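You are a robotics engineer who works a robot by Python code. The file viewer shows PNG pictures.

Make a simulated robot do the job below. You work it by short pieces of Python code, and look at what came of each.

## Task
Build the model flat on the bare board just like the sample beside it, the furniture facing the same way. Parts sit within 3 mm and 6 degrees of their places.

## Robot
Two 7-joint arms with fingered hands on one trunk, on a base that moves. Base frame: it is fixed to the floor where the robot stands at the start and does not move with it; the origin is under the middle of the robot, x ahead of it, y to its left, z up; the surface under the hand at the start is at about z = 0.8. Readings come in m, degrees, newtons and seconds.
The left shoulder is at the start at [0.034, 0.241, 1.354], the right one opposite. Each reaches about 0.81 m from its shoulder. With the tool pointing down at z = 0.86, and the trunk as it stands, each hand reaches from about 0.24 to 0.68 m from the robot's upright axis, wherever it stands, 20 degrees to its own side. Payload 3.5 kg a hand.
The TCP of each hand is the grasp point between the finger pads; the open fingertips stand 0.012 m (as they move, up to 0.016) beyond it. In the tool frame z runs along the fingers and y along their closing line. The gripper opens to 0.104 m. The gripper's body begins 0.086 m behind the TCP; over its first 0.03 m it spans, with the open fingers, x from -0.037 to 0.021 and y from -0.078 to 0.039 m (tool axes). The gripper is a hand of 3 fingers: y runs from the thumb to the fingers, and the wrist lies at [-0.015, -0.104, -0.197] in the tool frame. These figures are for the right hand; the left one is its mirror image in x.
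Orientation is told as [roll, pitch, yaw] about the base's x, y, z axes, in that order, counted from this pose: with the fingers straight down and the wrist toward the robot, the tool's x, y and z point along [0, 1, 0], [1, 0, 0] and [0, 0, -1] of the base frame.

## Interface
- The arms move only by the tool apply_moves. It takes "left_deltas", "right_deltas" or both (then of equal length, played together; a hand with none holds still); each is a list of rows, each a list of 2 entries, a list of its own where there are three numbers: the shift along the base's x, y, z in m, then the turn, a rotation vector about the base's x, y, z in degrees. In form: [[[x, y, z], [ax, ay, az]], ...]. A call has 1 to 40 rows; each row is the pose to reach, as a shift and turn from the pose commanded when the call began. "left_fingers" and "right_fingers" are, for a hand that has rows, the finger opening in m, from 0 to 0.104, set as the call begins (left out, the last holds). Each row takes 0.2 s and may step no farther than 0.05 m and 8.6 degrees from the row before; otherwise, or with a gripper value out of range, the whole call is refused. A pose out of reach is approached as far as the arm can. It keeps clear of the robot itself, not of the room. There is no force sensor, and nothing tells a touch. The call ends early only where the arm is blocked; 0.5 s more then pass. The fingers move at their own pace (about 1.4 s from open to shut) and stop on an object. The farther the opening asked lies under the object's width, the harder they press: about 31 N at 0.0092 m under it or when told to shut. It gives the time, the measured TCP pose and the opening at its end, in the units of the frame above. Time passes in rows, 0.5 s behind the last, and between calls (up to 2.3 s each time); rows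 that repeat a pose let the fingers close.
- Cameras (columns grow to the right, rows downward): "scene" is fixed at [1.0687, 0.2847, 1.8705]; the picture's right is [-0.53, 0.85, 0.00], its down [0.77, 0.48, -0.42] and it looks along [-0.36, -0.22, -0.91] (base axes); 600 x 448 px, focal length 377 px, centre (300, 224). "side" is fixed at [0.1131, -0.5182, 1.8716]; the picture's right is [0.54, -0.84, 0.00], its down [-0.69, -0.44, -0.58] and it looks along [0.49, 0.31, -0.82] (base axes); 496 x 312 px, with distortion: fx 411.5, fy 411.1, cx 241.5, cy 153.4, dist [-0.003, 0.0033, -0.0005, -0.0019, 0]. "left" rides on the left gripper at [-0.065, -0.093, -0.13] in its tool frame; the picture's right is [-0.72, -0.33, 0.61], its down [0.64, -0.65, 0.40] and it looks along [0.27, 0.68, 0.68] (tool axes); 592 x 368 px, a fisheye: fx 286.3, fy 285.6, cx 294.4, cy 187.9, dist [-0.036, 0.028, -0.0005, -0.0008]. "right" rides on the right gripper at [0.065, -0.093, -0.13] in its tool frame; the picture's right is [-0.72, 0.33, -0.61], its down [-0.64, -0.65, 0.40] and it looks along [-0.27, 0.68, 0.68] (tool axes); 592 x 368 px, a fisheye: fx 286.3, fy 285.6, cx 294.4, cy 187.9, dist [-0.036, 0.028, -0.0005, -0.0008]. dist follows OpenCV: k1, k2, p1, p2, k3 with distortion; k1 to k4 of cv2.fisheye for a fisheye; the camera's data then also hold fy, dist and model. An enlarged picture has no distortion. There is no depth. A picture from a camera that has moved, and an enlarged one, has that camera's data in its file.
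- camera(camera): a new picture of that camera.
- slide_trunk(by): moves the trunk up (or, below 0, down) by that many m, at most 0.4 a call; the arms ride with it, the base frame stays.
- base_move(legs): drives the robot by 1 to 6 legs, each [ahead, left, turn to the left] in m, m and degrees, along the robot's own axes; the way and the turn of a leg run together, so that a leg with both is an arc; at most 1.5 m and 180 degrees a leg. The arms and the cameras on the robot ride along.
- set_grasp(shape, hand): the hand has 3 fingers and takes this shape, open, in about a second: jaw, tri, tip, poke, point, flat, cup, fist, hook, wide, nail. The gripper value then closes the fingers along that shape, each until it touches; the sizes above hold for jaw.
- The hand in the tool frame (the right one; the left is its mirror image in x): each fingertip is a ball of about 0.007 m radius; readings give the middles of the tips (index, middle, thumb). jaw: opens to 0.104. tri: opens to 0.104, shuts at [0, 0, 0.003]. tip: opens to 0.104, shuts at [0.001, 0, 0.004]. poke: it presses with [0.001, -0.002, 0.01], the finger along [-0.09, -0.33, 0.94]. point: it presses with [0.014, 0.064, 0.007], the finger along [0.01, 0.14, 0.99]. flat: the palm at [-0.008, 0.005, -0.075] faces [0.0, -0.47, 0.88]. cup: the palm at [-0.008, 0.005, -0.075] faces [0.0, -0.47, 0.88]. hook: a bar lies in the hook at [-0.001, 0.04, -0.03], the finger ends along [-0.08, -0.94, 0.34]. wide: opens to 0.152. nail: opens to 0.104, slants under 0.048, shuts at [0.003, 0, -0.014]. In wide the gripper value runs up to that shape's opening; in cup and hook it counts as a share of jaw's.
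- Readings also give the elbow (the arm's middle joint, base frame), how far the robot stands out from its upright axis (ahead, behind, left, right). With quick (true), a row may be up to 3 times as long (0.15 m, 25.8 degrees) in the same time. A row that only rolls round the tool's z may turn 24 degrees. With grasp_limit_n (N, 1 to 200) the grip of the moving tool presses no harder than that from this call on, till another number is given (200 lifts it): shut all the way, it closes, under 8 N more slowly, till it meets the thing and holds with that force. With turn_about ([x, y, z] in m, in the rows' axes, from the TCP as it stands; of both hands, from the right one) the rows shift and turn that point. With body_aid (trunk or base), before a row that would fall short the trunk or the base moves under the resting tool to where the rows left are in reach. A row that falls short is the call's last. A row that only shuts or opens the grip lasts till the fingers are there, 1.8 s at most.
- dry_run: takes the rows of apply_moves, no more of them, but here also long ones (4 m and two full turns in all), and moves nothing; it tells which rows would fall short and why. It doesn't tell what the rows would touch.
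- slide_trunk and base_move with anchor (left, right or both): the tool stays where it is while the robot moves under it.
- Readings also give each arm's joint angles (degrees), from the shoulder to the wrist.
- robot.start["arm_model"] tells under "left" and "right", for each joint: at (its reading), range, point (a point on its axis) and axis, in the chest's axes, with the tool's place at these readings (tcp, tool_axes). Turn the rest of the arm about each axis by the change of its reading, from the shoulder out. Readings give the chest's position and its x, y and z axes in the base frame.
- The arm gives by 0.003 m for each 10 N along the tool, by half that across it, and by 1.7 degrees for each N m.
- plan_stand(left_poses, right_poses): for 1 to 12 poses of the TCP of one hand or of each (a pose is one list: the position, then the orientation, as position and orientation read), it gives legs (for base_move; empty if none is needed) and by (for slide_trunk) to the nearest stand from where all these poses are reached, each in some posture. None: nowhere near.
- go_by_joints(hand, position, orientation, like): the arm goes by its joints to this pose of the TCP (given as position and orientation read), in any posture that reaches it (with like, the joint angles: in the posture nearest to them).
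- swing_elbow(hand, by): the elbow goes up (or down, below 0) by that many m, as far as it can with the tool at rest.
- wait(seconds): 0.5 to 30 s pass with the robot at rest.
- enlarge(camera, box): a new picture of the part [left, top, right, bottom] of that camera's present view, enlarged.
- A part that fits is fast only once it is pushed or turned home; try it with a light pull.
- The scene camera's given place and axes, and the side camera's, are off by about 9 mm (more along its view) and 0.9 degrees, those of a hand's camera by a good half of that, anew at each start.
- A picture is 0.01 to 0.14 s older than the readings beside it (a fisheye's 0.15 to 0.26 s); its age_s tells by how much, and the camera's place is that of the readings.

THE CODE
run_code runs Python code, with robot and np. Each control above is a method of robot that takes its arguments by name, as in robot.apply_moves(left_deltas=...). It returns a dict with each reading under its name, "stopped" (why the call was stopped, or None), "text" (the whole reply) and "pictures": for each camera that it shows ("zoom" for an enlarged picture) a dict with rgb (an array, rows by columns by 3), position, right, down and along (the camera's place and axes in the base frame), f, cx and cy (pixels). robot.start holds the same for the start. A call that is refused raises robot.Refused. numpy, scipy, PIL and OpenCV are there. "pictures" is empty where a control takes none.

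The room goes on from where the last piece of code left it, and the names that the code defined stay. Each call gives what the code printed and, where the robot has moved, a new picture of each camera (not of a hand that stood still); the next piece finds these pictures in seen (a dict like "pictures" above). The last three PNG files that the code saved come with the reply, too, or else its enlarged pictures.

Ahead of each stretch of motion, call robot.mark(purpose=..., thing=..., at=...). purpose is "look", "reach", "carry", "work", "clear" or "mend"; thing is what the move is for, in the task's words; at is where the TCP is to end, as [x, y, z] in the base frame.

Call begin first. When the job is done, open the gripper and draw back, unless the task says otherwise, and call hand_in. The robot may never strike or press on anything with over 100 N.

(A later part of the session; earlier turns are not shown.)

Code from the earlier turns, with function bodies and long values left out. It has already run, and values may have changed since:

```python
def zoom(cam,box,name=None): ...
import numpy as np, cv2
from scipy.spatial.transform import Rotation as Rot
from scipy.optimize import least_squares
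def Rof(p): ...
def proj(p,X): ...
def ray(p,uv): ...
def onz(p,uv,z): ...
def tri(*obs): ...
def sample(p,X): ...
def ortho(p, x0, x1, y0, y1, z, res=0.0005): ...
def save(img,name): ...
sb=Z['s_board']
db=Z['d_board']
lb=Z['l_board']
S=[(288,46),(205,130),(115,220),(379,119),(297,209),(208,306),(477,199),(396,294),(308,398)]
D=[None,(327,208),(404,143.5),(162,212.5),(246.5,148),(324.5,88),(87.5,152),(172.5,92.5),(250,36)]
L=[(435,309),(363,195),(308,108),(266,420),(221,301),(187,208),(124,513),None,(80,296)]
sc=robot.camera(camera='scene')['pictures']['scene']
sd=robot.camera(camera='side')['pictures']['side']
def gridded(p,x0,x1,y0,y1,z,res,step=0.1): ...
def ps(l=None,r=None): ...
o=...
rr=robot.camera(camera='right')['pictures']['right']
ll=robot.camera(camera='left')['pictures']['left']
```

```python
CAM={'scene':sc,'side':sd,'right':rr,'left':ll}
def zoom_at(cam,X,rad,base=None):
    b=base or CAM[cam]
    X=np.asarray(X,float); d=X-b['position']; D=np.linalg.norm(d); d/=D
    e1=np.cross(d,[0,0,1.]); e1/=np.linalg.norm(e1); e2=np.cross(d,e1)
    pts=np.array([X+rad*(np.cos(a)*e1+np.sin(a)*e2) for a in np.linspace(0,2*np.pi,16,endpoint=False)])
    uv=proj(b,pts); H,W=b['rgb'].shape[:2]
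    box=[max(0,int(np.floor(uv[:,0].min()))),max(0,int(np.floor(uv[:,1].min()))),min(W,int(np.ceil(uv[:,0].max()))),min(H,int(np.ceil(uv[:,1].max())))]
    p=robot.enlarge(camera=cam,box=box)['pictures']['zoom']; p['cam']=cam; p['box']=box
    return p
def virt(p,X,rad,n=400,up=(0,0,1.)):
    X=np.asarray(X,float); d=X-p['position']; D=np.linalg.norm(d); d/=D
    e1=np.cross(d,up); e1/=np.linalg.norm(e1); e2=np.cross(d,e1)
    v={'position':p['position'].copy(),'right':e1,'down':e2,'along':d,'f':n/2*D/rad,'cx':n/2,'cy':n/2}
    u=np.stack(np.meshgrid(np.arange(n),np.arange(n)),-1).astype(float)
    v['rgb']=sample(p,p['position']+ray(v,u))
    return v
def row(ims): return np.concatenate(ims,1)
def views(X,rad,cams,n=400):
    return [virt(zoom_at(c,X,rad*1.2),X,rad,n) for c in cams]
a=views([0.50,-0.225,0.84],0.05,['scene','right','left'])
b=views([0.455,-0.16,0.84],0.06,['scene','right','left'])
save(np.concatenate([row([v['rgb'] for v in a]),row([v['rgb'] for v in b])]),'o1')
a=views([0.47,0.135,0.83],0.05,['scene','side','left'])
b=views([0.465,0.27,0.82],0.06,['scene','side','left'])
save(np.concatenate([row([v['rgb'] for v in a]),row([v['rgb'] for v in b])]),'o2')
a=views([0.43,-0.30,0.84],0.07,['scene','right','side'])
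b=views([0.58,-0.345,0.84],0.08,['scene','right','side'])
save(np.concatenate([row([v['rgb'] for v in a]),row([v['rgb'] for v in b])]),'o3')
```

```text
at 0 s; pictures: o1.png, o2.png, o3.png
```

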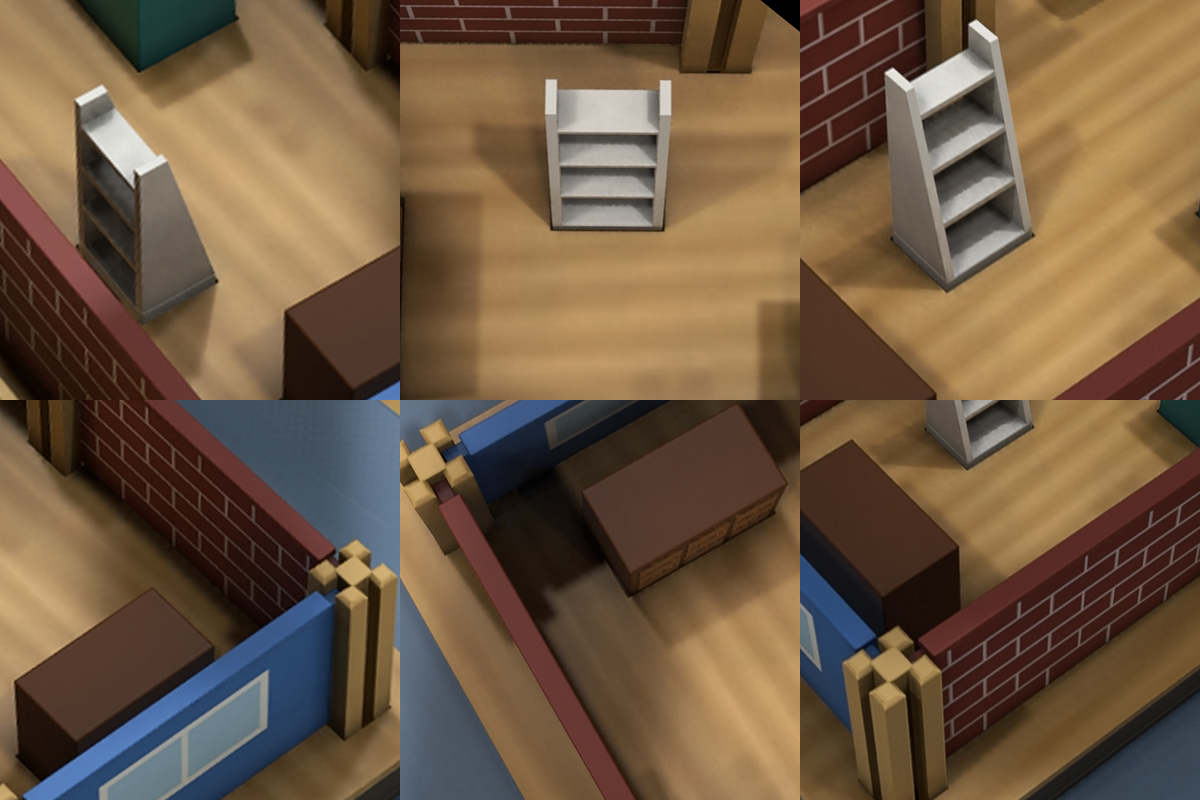

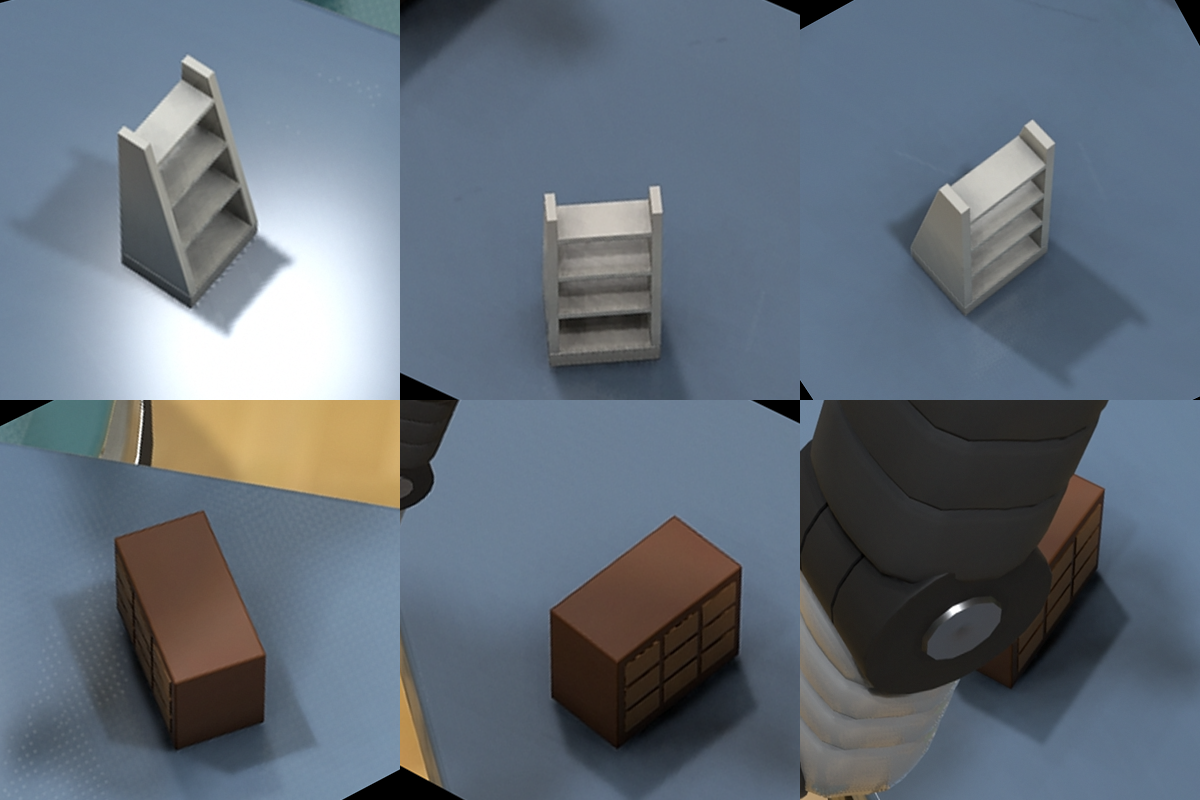

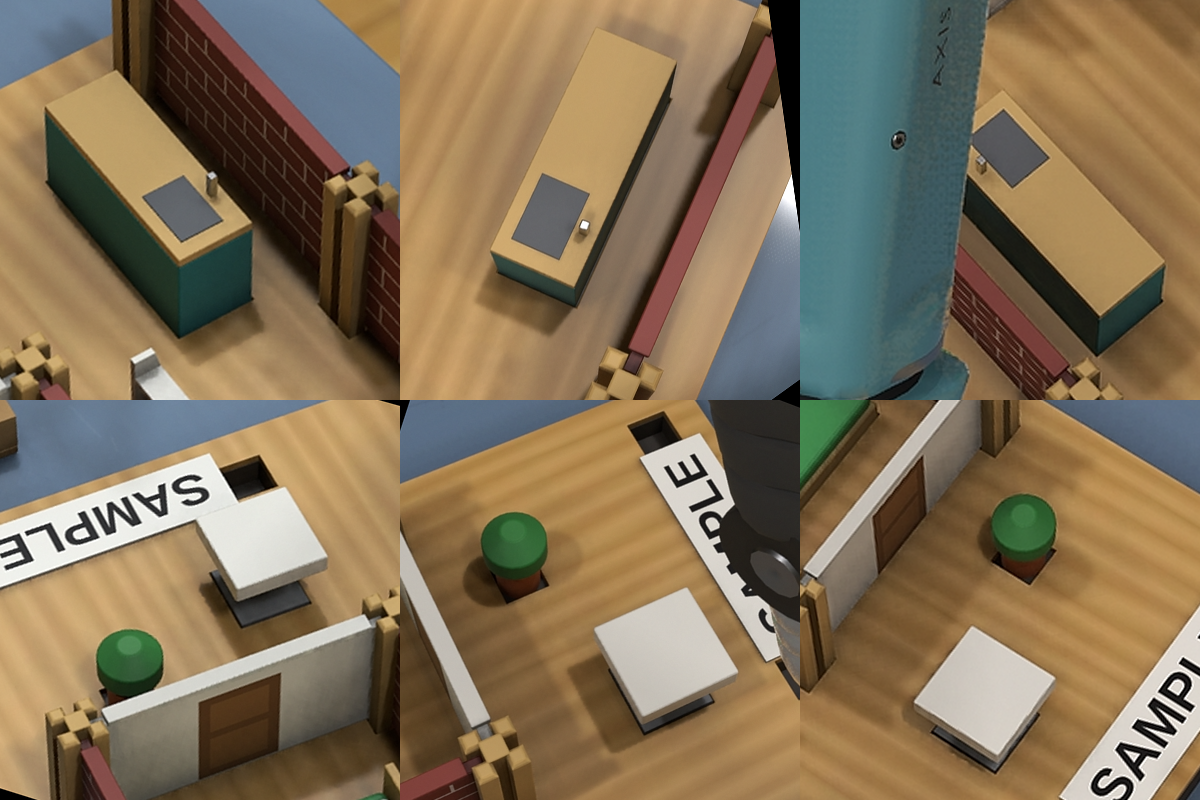

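```python
src2=r'''
AM=robot.start['arm_model']
R0=np.array([[0,1,0],[1,0,0],[0,0,-1.]]).T
def Rtool(o): return Rot.from_euler('xyz',o,degrees=True).as_matrix()@R0
def ori_of(R): return Rot.from_matrix(R@R0.T).as_euler('xyz',degrees=True)
def rotm(a,t):
    t=np.asarray(t,float); return Rot.from_rotvec(t.reshape(-1,1)*a).as_matrix().reshape(t.shape+(3,3))
class Arm:
    def __init__(s,h):
        m=AM[h]; s.h=h; s.at=np.radians(m['at']); s.rng=np.radians(m['range']); s.P=np.array(m['point']); s.A=np.array(m['axis']); s.A/=np.linalg.norm(s.A,axis=1)[:,None]
        s.tcp=np.array(m['tcp']); T=np.array(m['tool_axes']).T; U,_,V=np.linalg.svd(T); s.T=U@V
        s.S=s.P[1]; s.W=s.P[5]; s.wt=s.T.T@(s.W-s.tcp)
        s.q4=np.linspace(np.radians(0),np.radians(150),601)
        Ws=s.P[3]+rotm(s.A[3],s.q4-s.at[3])@(s.W-s.P[3]); s.dist=np.linalg.norm(Ws-s.S,axis=1)
        k=np.argmax(s.dist); s.q4=s.q4[k:]; s.dist=s.dist[k:]
    def fk(s,q):
        R=np.eye(3); t=np.zeros(3); pts=[]
        for i in range(7):
            pts.append(R@s.P[i]+t)
            Ri=rotm(s.A[i],q[i]-s.at[i]); t=t+R@(s.P[i]-Ri@s.P[i]); R=R@Ri
        return R@s.tcp+t,R@s.T,np.array(pts)
    @staticmethod
    def dec(R,a,b,c):
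        out=[]
        for sg in (1,-1):
            v=R@c; ab=a@b; al=(ab*(b@c)-v@a)/(ab*ab-1); be=(ab*(v@a)-b@c)/(ab*ab-1); x=np.cross(a,b)
            g=(1-al**2-be**2-2*al*be*ab)/(x@x); g=np.sqrt(np.maximum(g,0))*sg
            z=al[:,None]*a+be[:,None]*b+g[:,None]*x
            def ang(w,u,v):
                u=u-(u@w)[...,None]*w; v=v-(v@w)[...,None]*w
                return np.arctan2(np.cross(u,v)@w,(u*v).sum(-1))
            t2=ang(b,np.broadcast_to(c,z.shape),z); t1=ang(a,z,v)
            M=np.swapaxes(rotm(a,t1)@rotm(b,t2),1,2)@R
            e=np.cross(c,b); e/=np.linalg.norm(e); t3=ang(c,np.broadcast_to(e,z.shape),M@e)
            out.append(np.stack([t1,t2,t3],1))
        return out
    def ik(s,p,R,n=72):
        W=p+R@s.wt; d=np.linalg.norm(W-s.S)
        if d>s.dist[0] or d<s.dist[-1]: return None
        q4=np.interp(-d,-s.dist,s.q4); R4=rotm(s.A[3],q4-s.at[3])
        w0=s.P[3]+R4@(s.W-s.P[3])-s.S; u=(W-s.S)/d
        Ra=Rot.align_vectors([u],[w0/np.linalg.norm(w0)])[0].as_matrix()
        Rs=rotm(u,np.linspace(-np.pi,np.pi,n,endpoint=False))@Ra
        E=s.S+Rs@(s.P[3]-s.S)
        Rw=np.swapaxes(Rs@R4,1,2)@R@s.T.T
        Q=[];Es=[]
        for a in s.dec(Rs,*s.A[:3]):
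            for b in s.dec(Rw,*s.A[4:]):
                q=np.concatenate([a,np.zeros((n,1)),b],1)+s.at; q[:,3]=q4
                q=(q+np.pi)%(2*np.pi)-np.pi; Q.append(q); Es.append(E)
        Q=np.concatenate(Q); E=np.concatenate(Es)
        mg=np.degrees(np.minimum(Q-s.rng[:,0],s.rng[:,1]-Q).min(1))
        return np.degrees(Q),E,mg,W
ARM={h:Arm(h) for h in ('left','right')}
def chest_of(stand):
    x,y,hd,z=stand; Rz=rotm(np.array([0,0,1.]),np.radians(hd))
    Rc=Rz@np.array([[0.9992,0,-0.0395],[0,1,0],[0.0395,0,0.9992]]).T
    return np.array([x,y,z])+Rz@np.array([0.0102,0,0]),Rc
def reach(h,stand,p,o,full=False,branch=None):
    c,Rc=chest_of(stand); R=Rtool(o) if np.shape(o)==(3,) else o
    r=ARM[h].ik(Rc.T@(np.array(p)-c),Rc.T@R)
    if r is None: return (-99,None) if full else -99
    Q,E,mg,W=r; sg=1 if h=='left' else -1
    mg=mg.copy(); mg[np.hypot(E[:,0],E[:,1])<0.23]=-50
    mg[(E@Rc.T+c)[:,2]<0.96]=-50
    if branch: mg[Q[:,5]*branch<0]=-60
    mg=np.minimum(mg,Q[:,3]-15)
    k=np.argmax(mg)
    return (mg[k],Q[k]) if full else mg[k]
'''
open('kin.py','w').write(src2); exec(src2)
for h in ARM:
    a=ARM[h]; print(a.wt,a.dist[0],np.degrees(a.q4[0]),a.dist[-1])
    Q,E,mg,W=a.ik(a.tcp,a.T,360); k=np.argmin(np.abs(Q-np.degrees(a.at)).max(1)); print(Q[k],np.degrees(a.at))
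# yaw range of right arm, robot at origin
for zc in (1.353,1.25,1.15):
  print('chest',zc)
  for p in [(0.35,-0.25),(0.5,-0.25),(0.6,-0.25),(0.5,0),(0.4,0.15),(0.45,-0.5)]:
    print(p,[int(reach('right',(0,0,0,zc),[p[0],p[1],0.87],[0,0,y],branch=-1)) for y in range(-180,181,30)])
```

```text
[ 0.0151 -0.1045 -0.1973] 0.5828408383658836 11.25 0.20680751525771685
[  18.     -4.29  -23.76  133.3   -13.36 -114.6    15.38] [  18.     -4.29  -23.76  133.3   -13.36 -114.6    15.38]
[-0.0151 -0.1044 -0.1973] 0.5828335428724468 11.25 0.2068805534954006
[ 32.07  24.14 -10.51 111.74  22.36 -98.77  18.01] [ 32.07  24.14 -10.51 111.74  22.36 -98.77  18.01]
chest 1.353
(0.35, -0.25) [27, 12, 1, 8, 24, 29, 28, 33, 43, 54, 51, 40, 27]
(0.5, -0.25) [-99, -99, -99, 28, 37, 48, 58, 63, 46, 16, -99, -99, -99]
(0.6, -0.25) [-99, -99, -99, -99, -99, 33, 37, 21, -99, -99, -99, -99, -99]
(0.5, 0) [-99, -99, -99, -99, -99, 17, 29, 35, 35, 10, -99, -99, -99]
(0.4, 0.15) [-99, -99, -99, -99, -99, -50, 5, 15, 19, 13, -99, -99, -99]
(0.45, -0.5) [-99, -99, 25, 42, 55, 64, 55, 36, -99, -99, -99, -99, -99]
chest 1.25
(0.35, -0.25) [27, 19, 4, 1, 16, 11, 10, 16, 26, 38, 48, 37, 27]
(0.5, -0.25) [-99, -99, 12, 22, 29, 40, 41, 48, 63, 45, 17, -99, -99]
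(0.6, -0.25) [-99, -99, -99, -99, 38, 49, 58, 47, 19, -99, -99, -99, -99]
(0.5, 0) [-99, -99, -99, -99, 11, 23, 34, 42, 43, 36, -99, -99, -99]
(0.4, 0.15) [-99, -99, -99, -99, -99, -3, 9, 19, 24, 21, 9, -99, -99]
(0.45, -0.5) [-99, 21, 27, 34, 45, 47, 55, 57, 33, -99, -99, -99, -99]
chest 1.15
(0.35, -0.25) [23, 19, 6, -1, 9, 0, 0, 5, 17, 29, 40, 32, 23]
(0.5, -0.25) [2, 4, 11, 21, 26, 34, 32, 39, 54, 44, 27, 12, 2]
(0.6, -0.25) [-99, -99, -99, 21, 32, 43, 57, 58, 36, -99, -99, -99, -99]
(0.5, 0) [-99, -99, -99, 0, 13, 24, 36, 44, 46, 40, 25, -99, -99]
(0.4, 0.15) [-99, -99, -99, -99, -15, -1, 10, 19, 25, 24, 15, -99, -99]
(0.45, -0.5) [-99, 20, 18, 24, 37, 38, 46, 60, 41, 17, -99, -99, -99]
at 0 s; pictures: none, as the robot has not moved
```

```python
src3=r'''
from scipy.ndimage import map_coordinates, gaussian_filter1d
def sample(p,X):
    uv=proj(p,X).astype(np.float32)-np.float32(0.5)
    return cv2.remap(np.ascontiguousarray(p['rgb']),uv[...,0],uv[...,1],cv2.INTER_CUBIC)
def corr(p,c):
    q=dict(p); R=Rof(p); q['position']=p['position']+R.T@np.asarray(c[3:6])
    R2=Rot.from_rotvec(np.asarray(c[:3])).as_matrix()@R
    q['right'],q['down'],q['along']=R2; return q
def prof(img,uv):
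    return np.stack([map_coordinates(img[...,k].astype(np.float32),[uv[...,1]-0.5,uv[...,0]-0.5],order=1,mode='nearest') for k in range(3)],-1)
def edge_pts(img,a,b,s=4,n=12,trim=0.15,sign=0,thr=3):
    a=np.asarray(a,float); b=np.asarray(b,float); L=np.linalg.norm(b-a); t=(b-a)/L; nn=np.array([-t[1],t[0]])
    ts=np.linspace(trim,1-trim,n); C=a+ts[:,None]*(b-a); o=np.arange(-s-2,s+2.01,0.25)
    w=min(3.0,max(0.5,L*(1-2*trim)/n/2))
    uv=C[:,None,None]+o[None,:,None,None]*nn+np.linspace(-w,w,5)[None,None,:,None]*t
    P=prof(img,uv).mean(2); G=gaussian_filter1d(P,2.5,axis=1,order=1)*4
    g=np.linalg.norm(G,axis=-1)
    if sign: g=g*(np.sign(G.sum(-1))==sign)
    g[:,:8]=0; g[:,-8:]=0
    k=np.clip(np.argmax(g,1),1,len(o)-2); i=np.arange(n)
    den=g[i,k-1]-2*g[i,k]+g[i,k+1]; d=np.where(np.abs(den)>1e-9,0.5*(g[i,k-1]-g[i,k+1])/np.where(np.abs(den)>1e-9,den,1),0)
    off=o[k]+0.25*d; H,W=img.shape[:2]
    ok=(g[i,k]>thr)&(k>8)&(k<len(o)-9)&(C[:,0]>3)&(C[:,0]<W-3)&(C[:,1]>3)&(C[:,1]<H-3)
    return C+off[:,None]*nn,ok,off,g[i,k]
def fitline(P):
    keep=np.ones(len(P),bool)
    for it in range(4):
        m=P[keep].mean(0); t=np.linalg.svd(P[keep]-m)[2][0]; n=np.array([-t[1],t[0]]); r=(P-m)@n
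        sg=max(0.15,1.48*np.median(np.abs(r))); keep=np.abs(r)<2.5*sg
    return np.r_[n,-n@m],np.sqrt(np.mean(r[keep]**2)),keep.mean()
def quad(img,C,s=4,dark=True,its=2):
    C=np.array(C,float); N=len(C)
    area=sum(C[i,0]*C[(i+1)%N,1]-C[i,1]*C[(i+1)%N,0] for i in range(N))
    sign=0 if dark is None else (-1 if (area>0)==dark else 1)
    for it in range(its):
        Ls=[];q=0
        for i in range(N):
            P,ok,off,g=edge_pts(img,C[i],C[(i+1)%N],s if it==0 else 2,sign=sign)
            if ok.sum()<9: return None,9
            l,r,f=fitline(P[ok]); Ls.append(l); q=max(q,r)
        X=np.array([np.cross(Ls[i-1],Ls[i]) for i in range(N)]); C=X[:,:2]/X[:,2:]
    return C,q
def rect(c,h,th,z):
    R=np.array([[np.cos(th),-np.sin(th)],[np.sin(th),np.cos(th)]])
    P=np.array([[1,1],[-1,1],[-1,-1],[1,-1]])*np.asarray(h,float)
    return np.c_[np.asarray(c)[:2]+P@R.T,np.full(4,z)]
def draw(p,segs,col=(255,0,0),sc=1,img=None):
    im=(cv2.resize(p['rgb'],None,fx=sc,fy=sc,interpolation=cv2.INTER_CUBIC) if img is None else img).copy()
    for a,b in segs:
        uv=proj(p,np.array([a,b]))*sc-0.5
        if np.abs(uv).max()>1e5: continue
        cv2.line(im,tuple((uv[0]*16).astype(int)),tuple((uv[1]*16).astype(int)),col,1,cv2.LINE_AA,4)
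    return im
def loop(P): return [(P[i],P[(i+1)%len(P)]) for i in range(len(P))]
'''
open('edge.py','w').write(src3); exec(src3)
# board frame from the scene view at an assumed height
zb=0.813
Sx=onz(sb,np.array(S,float),zb); print(Sx)
G=np.array([(a,b) for b in (-1,0,1) for a in (-1,0,1)],float)
def f(x):
    R=np.array([[np.cos(x[2]),-np.sin(x[2])],[np.sin(x[2]),np.cos(x[2])]]); return (x[:2]+x[3]*G@R.T-Sx[:,:2]).ravel()
r=least_squares(f,[0.8,0.1,-0.17,0.13]); print(r.x,np.degrees(r.x[2]),np.abs(r.fun).max())
B0=r.x
Rb=np.array([[np.cos(B0[2]),-np.sin(B0[2])],[np.sin(B0[2]),np.cos(B0[2])]])
mk={'bed':[(191,171),(160,203),(222,260),(254,228)],'plant':[(262,112),(249,124),(262,135),(275,123)],'table':[(331,126),(310,145),(331,165),(351,145)],
 'shelf':[(310,237),(290,256),(306,273),(327,253)],'counter':[(421,179),(367,239),(390,259),(444,197)],'cab':[(276,297),(256,320),(297,357),(316,334)],
 'board':[(288,19),(81,223),(311,436),(510,198)]}
for k,v in mk.items():
    C,q=quad(sb['rgb'],v,3,dark=(k!='board')); X=(onz(sb,C,zb)[:,:2]-B0[:2])@Rb
    print(k,round(q,2),X.mean(0)*1000,(np.abs(X-X.mean(0)).mean(0))*2000)
for g in G:
    C,q=quad(sb['rgb'],proj(sb,rect(B0[:2]+B0[3]*Rb@g,[.0095,.0095],B0[2],zb)),3); X=(onz(sb,C,zb)[:,:2]-B0[:2])@Rb
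    print(g,round(q,2),X.mean(0)*1000,(np.abs(X-X.mean(0)).mean(0))*2000)
```

```text
[[ 0.6547 -0.005   0.813 ]
 [ 0.7855 -0.0273  0.813 ]
 [ 0.9161 -0.0505  0.813 ]
 [ 0.6767  0.1246  0.813 ]
 [ 0.8077  0.1028  0.813 ]
 [ 0.9386  0.0804  0.813 ]
 [ 0.7003  0.2561  0.813 ]
 [ 0.83    0.2335  0.813 ]
 [ 0.9608  0.2113  0.813 ]]
[ 0.8078  0.1029 -0.1702  0.1325] -9.752189849653092 0.0006957604220738933
bed 0.04 [ 66.445  -65.8564] [46.3583 92.8388]
plant 0.03 [-45.5577 -91.265 ] [19.7998 19.5808]
table 0.04 [-76.163  -19.9893] [31.9668 31.9363]
shelf 0.06 [28.7022 41.0822] [30.0113 23.8479]
counter 0.03 [-67.0157  89.9705] [86.9259 31.8895]
cab 0.03 [96.9237 71.6394] [30.0033 54.3453]
Traceback (most recent call last):
  File "code13", line 72, in <module>
    C,q=quad(sb['rgb'],v,3,dark=(k!='board')); X=(onz(sb,C,zb)[:,:2]-B0[:2])@Rb
                                                  ~~~^^^^^^^^^
ValueError: cannot reshape array of size 1 into shape (2)
at 0 s; pictures: none, as the robot has not moved
```

```python
PITCH=0.132; k_=PITCH/0.1325
MARK={'bed':([66.445,-65.856],[46.36,92.84]),'plant':([-45.558,-91.265],[19.7,19.7]),'table':([-76.163,-19.989],[31.95,31.95]),'shelf':([28.702,41.082],[30.01,23.85]),'counter':([-67.016,89.97],[86.93,31.89]),'cab':([96.924,71.639],[30.0,54.35])}
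MARK={k:(np.array(c)*k_/1000,np.array(s)*k_/2000) for k,(c,s) in MARK.items()}
HS=0.0097
def R2(t): return np.array([[np.cos(t),-np.sin(t)],[np.sin(t),np.cos(t)]])
def b2w(B,P):
    P=np.asarray(P,float); z=P[...,2] if P.shape[-1]==3 else np.zeros(P.shape[:-1])
    return np.concatenate([B[:2]+P[...,:2]@R2(B[2]).T,(B[3]+z)[...,None]],-1)
def board_quads():
    Q={}
    for g in G: Q['s%d%d'%tuple(g+1)]=rect(g*PITCH,[HS,HS],0,0)
    for k,(c,h) in MARK.items(): Q[k]=rect(c,h,0,0)
    return Q
Bd=np.array([0.8078,0.1029,-0.1702,0.813])
def pnp(p,X,uv):
    f=lambda c: np.r_[(proj(corr(p,c),X)-uv).ravel(),np.array(c[:3])/0.03,np.array(c[3:])/0.02]
    return least_squares(f,np.zeros(6)).x
SW=b2w(Bd,G*PITCH)
C0={}
C0['scene']=pnp(sb,SW,np.array(S,float))
i=[k for k in range(9) if D[k]]; C0['side']=pnp(db,SW[i],np.array([D[k] for k in i],float))
i=[k for k in range(9) if L[k]]; C0['left']=pnp(lb,SW[i],np.array([L[k] for k in i],float))
rb=zoom_at('right',[0.81,0.10,0.813],0.22); save(draw(rb,sum([loop(b2w(Bd,q)) for q in board_quads().values()],[])),'o1')
print(C0)
# sample overlay
rs=zoom_at('right',[0.535,-0.28,0.83],0.2); save(rs['rgb'],'o2')
save(virt(rs,[0.535,-0.28,0.83],0.2,800)['rgb'],'o3')
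```

```text
{'scene': array([-0.0001, -0.0013,  0.0003, -0.0015,  0.0007,  0.0045]), 'side': array([-0.0024,  0.0075,  0.0097,  0.0041, -0.0036, -0.0037]), 'left': array([ 0.0035, -0.0034,  0.0047,  0.0099, -0.0017, -0.0008])}
at 0 s; pictures: o1.png, o2.png, o3.png
```

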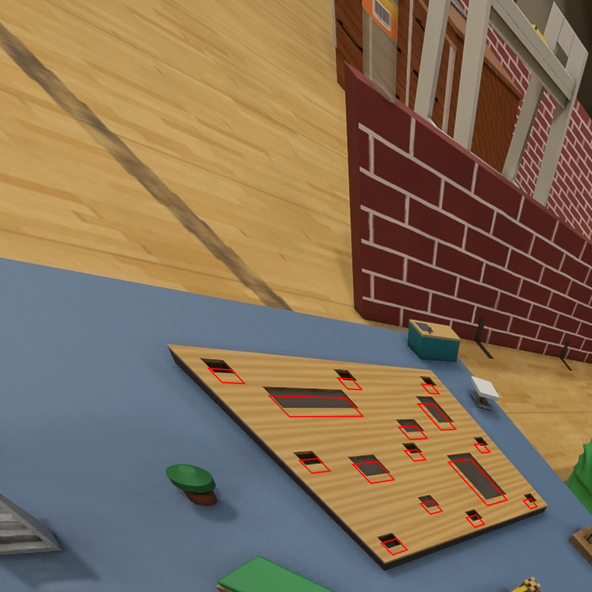

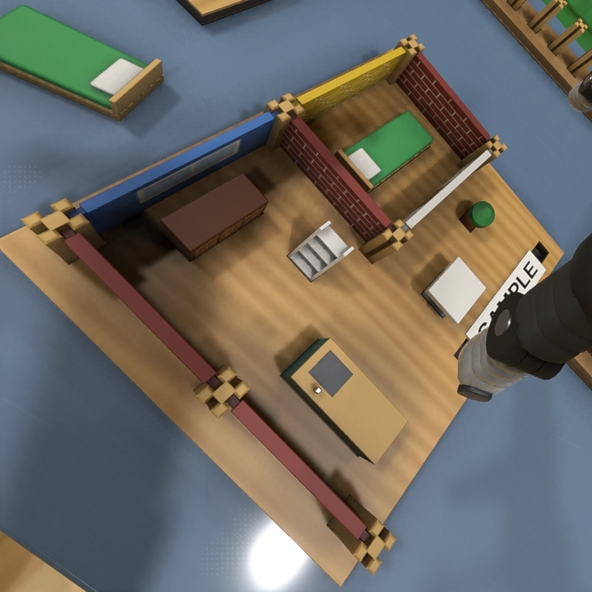

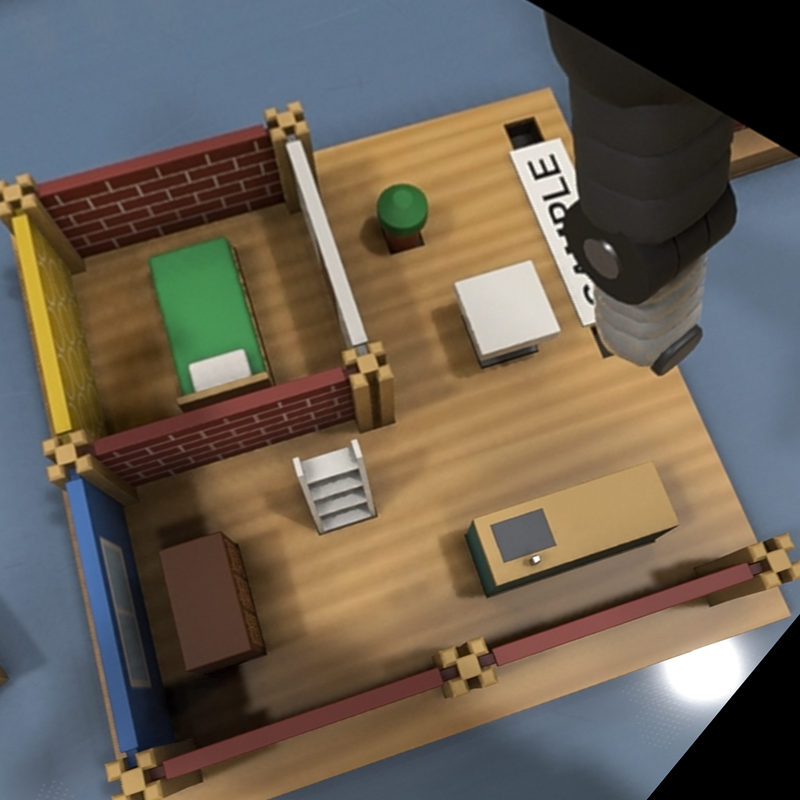

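```python
import time
rb=zoom_at('right',[0.81,0.10,0.813],0.22)
Rr=[(392,538),(473,514),(529,498),(309,458),(411,447),(480,440),(217,367),(345,375),(429,380)]
C0['right']=pnp(rb,SW,np.array(Rr,float)); print(C0['right'])
OBS=[]   # dict(view, name, uv)
VIEWS=[] # dict(cam, base picture, tag)
def add_view(cam,base,tag):
    VIEWS.append(dict(cam=cam,p={k:v for k,v in base.items() if k!='rgb'},tag=tag)); return len(VIEWS)-1
def zoom_pts(cam,base,c,X,pad=1.3,minbox=None):
    uv=proj(corr(base,c),X); H,W=base['rgb'].shape[:2]
    m=(uv.max(0)+uv.min(0))/2; h=np.maximum((uv.max(0)-uv.min(0))/2*pad,minbox or 30)
    box=[max(0,int(m[0]-h[0])),max(0,int(m[1]-h[1])),min(W,int(m[0]+h[0]+1)),min(H,int(m[1]+h[1]+1))]
    p=robot.enlarge(camera=cam,box=box)['pictures']['zoom']; p['cam']=cam; p['box']=box
    return p
def visible(base,c,X,mg=6):
    q=corr(base,c); uv=proj(q,X); H,W=base['rgb'].shape[:2]
    return (uv[:,0]>mg).all() and (uv[:,0]<W-mg).all() and (uv[:,1]>mg).all() and (uv[:,1]<H-mg).all() and ((X-q['position'])@q['along']>0.03).all()
def grab_board(cam,base,c,B,names=None,s=6):
    out={}
    for k,q in board_quads().items():
        if names and k not in names: continue
        X=b2w(B,q)
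        if not visible(base,c,X): continue
        p=zoom_pts(cam,base,c,X); pc=corr(p,c); uv0=proj(pc,X)
        C,e=quad(p['rgb'],uv0,s)
        if C is None or e>0.45: continue
        d=ray(p,C)@Rof(p).T   # directions in the camera's own frame
        out[k]=(d,e,np.abs(C-uv0).max(),p['f'])
    return out
t=time.time()
for cam in CAM:
    v=add_view(cam,CAM[cam],'start')
    o=grab_board(cam,CAM[cam],C0[cam],Bd)
    print(cam,{k:(round(x[1],2),round(x[2],1)) for k,x in o.items()})
    for k,x in o.items(): OBS.append(dict(view=v,name=k,d=x[0]))
print(time.time()-t)
```

```text
[ 0.0075  0.0096 -0.0069  0.0021  0.0068  0.0093]
scene {'s00': (np.float64(0.03), np.float64(2.0)), 's10': (np.float64(0.06), np.float64(1.9)), 's20': (np.float64(0.05), np.float64(1.6)), 's01': (np.float64(0.04), np.float64(1.7)), 's11': (np.float64(0.05), np.float64(1.6)), 's21': (np.float64(0.04), np.float64(1.5)), 's02': (np.float64(0.05), np.float64(1.5)), 's12': (np.float64(0.04), np.float64(1.5)), 's22': (np.float64(0.03), np.float64(1.3)), 'bed': (np.float64(0.06), np.float64(0.2)), 'plant': (np.float64(0.04), np.float64(0.4)), 'table': (np.float64(0.04), np.float64(0.2)), 'shelf': (np.float64(0.04), np.float64(0.2)), 'counter': (np.float64(0.04), np.float64(0.3)), 'cab': (np.float64(0.06), np.float64(0.2))}
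side {'s10': (np.float64(0.03), np.float64(0.7)), 's20': (np.float64(0.04), np.float64(0.7)), 's01': (np.float64(0.04), np.float64(0.6)), 's11': (np.float64(0.03), np.float64(0.7)), 's21': (np.float64(0.05), np.float64(1.0)), 's02': (np.float64(0.05), np.float64(1.0)), 's12': (np.float64(0.04), np.float64(1.0)), 's22': (np.float64(0.03), np.float64(1.4)), 'bed': (np.float64(0.03), np.float64(0.5)), 'plant': (np.float64(0.03), np.float64(0.4)), 'table': (np.float64(0.02), np.float64(0.6)), 'shelf': (np.float64(0.03), np.float64(0.6)), 'counter': (np.float64(0.04), np.float64(0.6)), 'cab': (np.float64(0.02), np.float64(1.0))}
right {'s10': (np.float64(0.04), np.float64(5.9)), 's01': (np.float64(0.05), np.float64(2.4)), 's11': (np.float64(0.05), np.float64(2.8)), 's21': (np.float64(0.07), np.float64(5.2)), 's02': (np.float64(0.07), np.float64(1.1)), 's12': (np.float64(0.04), np.float64(4.4)), 'plant': (np.float64(0.03), np.float64(5.5)), 'table': (np.float64(0.04), np.float64(3.0)), 'shelf': (np.float64(0.04), np.float64(3.3)), 'counter': (np.float64(0.04), np.float64(1.6)), 'cab': (np.float64(0.07), np.float64(5.4))}
left {'s00': (np.float64(0.1), np.float64(3.7)), 's10': (np.float64(0.12), np.float64(4.1)), 's20': (np.float64(0.06), np.float64(4.0)), 's01': (np.float64(0.05), np.float64(3.4)), 's11': (np.float64(0.05), np.float64(3.5)), 's21': (np.float64(0.07), np.float64(4.3)), 's02': (np.float64(0.12), np.float64(3.7)), 's22': (np.float64(0.15), np.float64(3.7)), 'bed': (np.float64(0.05), np.float64(3.2)), 'plant': (np.float64(0.05), np.float64(2.6)), 'table': (np.float64(0.04), np.float64(2.6)), 'shelf': (np.float64(0.04), np.float64(2.8)), 'counter': (np.float64(0.44), np.float64(2.8)), 'cab': (np.float64(0.09), np.float64(2.8))}
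63.63674020767212
at 0 s; pictures: 111_zoom.png, 112_zoom.png, 113_zoom.png
```

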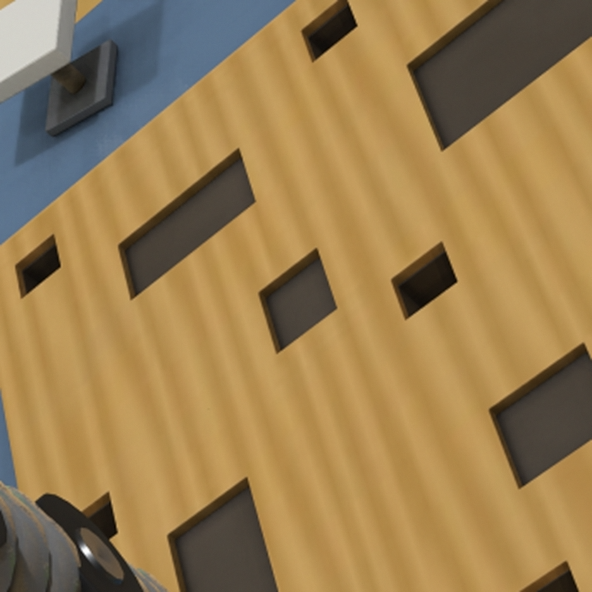

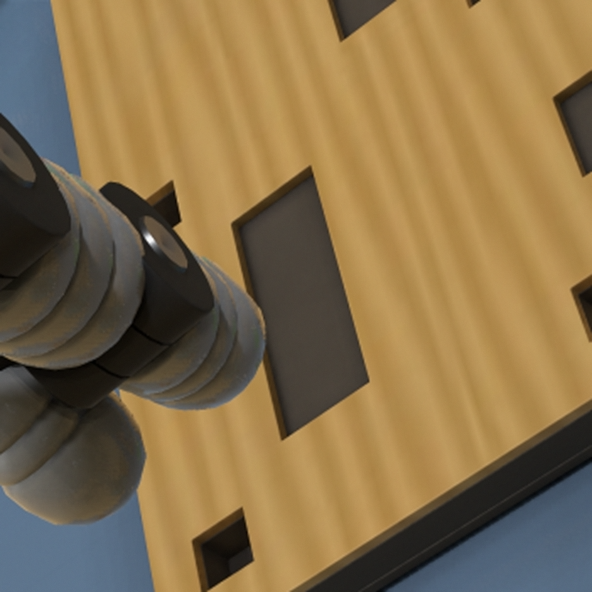

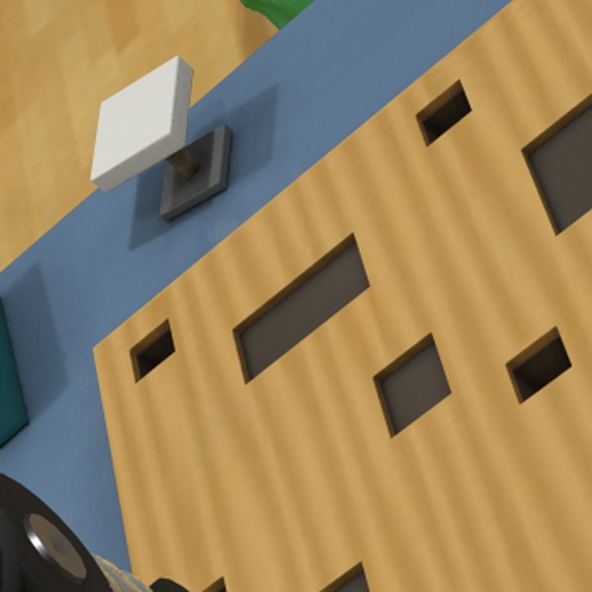

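```python
src4=r'''
from scipy.sparse import lil_matrix
CAMS=['scene','side','left','right']; MK=['bed','plant','table','shelf','counter','cab']
FREE={}
def quads_of(geo):
    Q={}
    for g in G: Q['s%d%d'%tuple(g+1)]=rect(g*geo[0],[geo[1]]*2,0,0)
    for i,k in enumerate(MK): Q[k]=rect(geo[2+4*i:4+4*i],geo[4+4*i:6+4*i],0,0)
    return Q
def view_cam(v,cc,e=None):
    p=corr(v['p'],cc[v['cam']])
    if e is not None:
        # noise of the reading: small turn and shift about the TCP, in base axes
        Rn=Rot.from_rotvec(e[:3]).as_matrix(); c=v.get('tcp',p['position'])
        p['position']=c+Rn@(p['position']-c)+e[3:]
        for k in ('right','down','along'): p[k]=Rn@p[k]
    return p
def BA(sr=0.0012,st=0.0005,extra=None,verbose=True,fixgeo=False):
    global CC,Bd,GEO,EV,MARK,PITCH,HS
    hv=[i for i,v in enumerate(VIEWS) if v['cam'] in('left','right')]; fk=list(FREE)
    x0=np.r_[np.concatenate([CC[c] for c in CAMS]),Bd,GEO,np.concatenate([EV.get(i,np.zeros(6)) for i in hv]),np.concatenate([FREE[k] for k in fk]) if fk else []]
    G0=GEO.copy()
    def unpack(x):
        cc={c:x[6*i:6*i+6] for i,c in enumerate(CAMS)}; ev={v:x[54+6*i:60+6*i] for i,v in enumerate(hv)}; o=54+6*len(hv)
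        return cc,x[24:28],x[28:54],ev,{k:x[o+3*i:o+3*i+3] for i,k in enumerate(fk)}
    byv={}
    for o in OBS: byv.setdefault(o['view'],[]).append(o)
    Dv={v:np.concatenate([np.atleast_2d(o['d']) for o in os_]) for v,os_ in byv.items()}
    Wv={v:np.concatenate([np.full(len(np.atleast_2d(o['d'])),1/o.get('sg',0.00025)) for o in os_]) for v,os_ in byv.items()}
    def res(x,split=False):
        cc,B,geo,ev,fr=unpack(x); Q={k:b2w(B,q) for k,q in quads_of(geo).items()}; out=[];per={}
        for v,os_ in byv.items():
            p=view_cam(VIEWS[v],cc,ev.get(v))
            X=np.concatenate([np.atleast_2d(o['X'] if 'X' in o else (Q[o['name']] if o['name'] in Q else fr[o['name']])) for o in os_])
            c=(X-p['position'])@np.array([p['right'],p['down'],p['along']]).T; dd=np.linalg.norm(c,axis=1)[:,None]; r=c/dd-Dv[v]
            per[v]=np.linalg.norm(r*dd,axis=1); out.append((r*Wv[v][:,None]).ravel())
        if split: return per
        for c in CAMS:
            k=1 if c in('scene','side') else 0.55
            out.append(cc[c][:3]/(np.radians(0.55)*k)); out.append(cc[c][3:]/(np.array([.005,.005,.008])*k))
        for v in hv: out.append(ev[v][:3]/sr); out.append(ev[v][3:]/st)
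        out.append((geo-G0)/(1e-6 if fixgeo else 0.01))
        if extra: out.append(extra(cc,B,geo,fr))
        return np.concatenate(out)
    r=least_squares(res,x0,loss='soft_l1',f_scale=2.0,x_scale=1e-3,max_nfev=30)
    CC,Bd,GEO,EV,fr=unpack(r.x); FREE.update(fr)
    PITCH,HS=GEO[:2]; MARK={k:(GEO[2+4*i:4+4*i],GEO[4+4*i:6+4*i]) for i,k in enumerate(MK)}
    if verbose:
        cov=np.sqrt(np.diag(np.linalg.pinv(r.jac.T@r.jac)))
        per=res(r.x,True)
        for v in per: print(v,VIEWS[v]['cam'],VIEWS[v]['tag'],len(per[v]),'rms mm %.2f max %.2f'%(1000*np.sqrt(np.mean(per[v]**2)),1000*per[v].max()),(np.r_[np.degrees(EV[v][:3]),EV[v][3:]*1000].round(2) if v in EV else ''))
        for i,c in enumerate(CAMS): print(c,np.degrees(CC[c][:3]).round(2),(CC[c][3:]*1000).round(1),'+-',(cov[6*i+3:6*i+6]*1000).round(1))
        print('board',Bd,np.degrees(Bd[2]),'+-',cov[24:28]*1000,'pitch',PITCH,'+-',cov[28],'socket',2*HS)
    return r
'''
open('ba.py','w').write(src4); exec(src4)
CC={k:v.copy() for k,v in C0.items()}; EV={}
GEO=np.r_[PITCH,HS,np.concatenate([np.r_[MARK[k][0],MARK[k][1]] for k in MK])]
OBS=[o for o in OBS if not (VIEWS[o['view']]['cam']=='left' and o['name']=='counter')]
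r=BA()
for k in MK: print(k,MARK[k][0]*1000,MARK[k][1]*2000)
```

```text
0 scene start 60 rms mm 0.09 max 0.19 
1 side start 56 rms mm 0.06 max 0.11 
2 right start 44 rms mm 0.08 max 0.17 [ 0.01  0.03 -0.01  0.08 -0.01  0.01]
3 left start 52 rms mm 0.07 max 0.21 [-0.02  0.   -0.01 -0.07 -0.   -0.03]
scene [-0.09 -0.17 -0.28] [ 2.3 -1.4  2.8] +- [3.2 3.5 5. ]
side [-0.3   0.56  0.3 ] [ 0.7 -3.4 -2.2] +- [2.9 2.3 4.8]
left [-0.13 -0.38  0.1 ] [ 1.4  1.8 -2.5] +- [2.  2.1 2.7]
right [ 0.52  0.6  -0.21] [ 1.2 -1.4  4.3] +- [2.  2.  2.7]
board [ 0.8044  0.1066 -0.1755  0.8207] -10.057863979535886 +- [3.2515 2.4444 3.1274 3.5947] pitch 0.13128106118469451 +- 0.000717733589976833 socket 0.018894484137504157
bed [ 65.593  -65.6412] [45.7834 92.2085]
plant [-45.4526 -90.9047] [19.5014 19.5475]
table [-75.7512 -20.205 ] [31.6427 31.7363]
shelf [28.2741 40.3555] [29.6204 23.6467]
counter [-66.6485  88.9101] [86.1647 31.6661]
cab [95.9034 70.6938] [29.5674 53.8921]
at 0 s; pictures: none, as the robot has not moved
```

```python
CUR={c:view_cam(VIEWS[i],CC,EV.get(i)) for i,c in enumerate(['scene','side','right','left'])}
def calib(p,cam=None):
    cam=cam or p['cam']; q=dict(p)
    for k in ('position','right','down','along'): q[k]=CUR[cam][k]
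    return q
def shot(cam,X,rad):
    b=dict(CAM[cam]); 
    for k in ('position','right','down','along'): b[k]=CUR[cam][k]
    return calib(zoom_at(cam,X,rad,base=b))
def ticks(im,step=50):
    im=im.copy(); H,W=im.shape[:2]
    for x in range(0,W,step):
        cv2.line(im,(x,0),(x,6),(255,255,0),1); cv2.putText(im,str(x),(x+2,16),0,0.33,(255,255,0),1)
    for y in range(step,H,step):
        cv2.line(im,(0,y),(6,y),(255,255,0),1); cv2.putText(im,str(y),(8,y+3),0,0.33,(255,255,0),1)
    return im
PIC={}
spec={'bed':([0.53,-0.005,0.82],0.07,['scene','side','left','right']),'cab':([0.468,0.268,0.825],0.05,['scene','side']),'shelf':([0.47,0.137,0.835],0.05,['scene','side','left']),
 'plant':([0.565,0.122,0.825],0.04,['scene','side','left','right']),'counter':([1.06,0.285,0.825],0.07,['scene','side','left','right']),'table':([1.055,0.17,0.825],0.05,['scene','side','left','right'])}
VV={}
for k,(X,rad,cs) in spec.items():
    PIC[k]=[shot(c,X,rad*1.15) for c in cs]; VV[k]=[virt(p,X,rad) for p in PIC[k]]
save(np.concatenate([row([ticks(v['rgb']) for v in VV[k]]) for k in ['bed','plant']]),'o1')
save(np.concatenate([row([ticks(v['rgb']) for v in VV[k]]) for k in ['counter','table']]),'o2')
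save(np.concatenate([row([ticks(v['rgb']) for v in VV['cab']]+[np.zeros((400,400,3),np.uint8)]),row([ticks(v['rgb']) for v in VV['shelf']])]),'o3')
```

```text
at 0 s; pictures: o1.png, o2.png, o3.png
```

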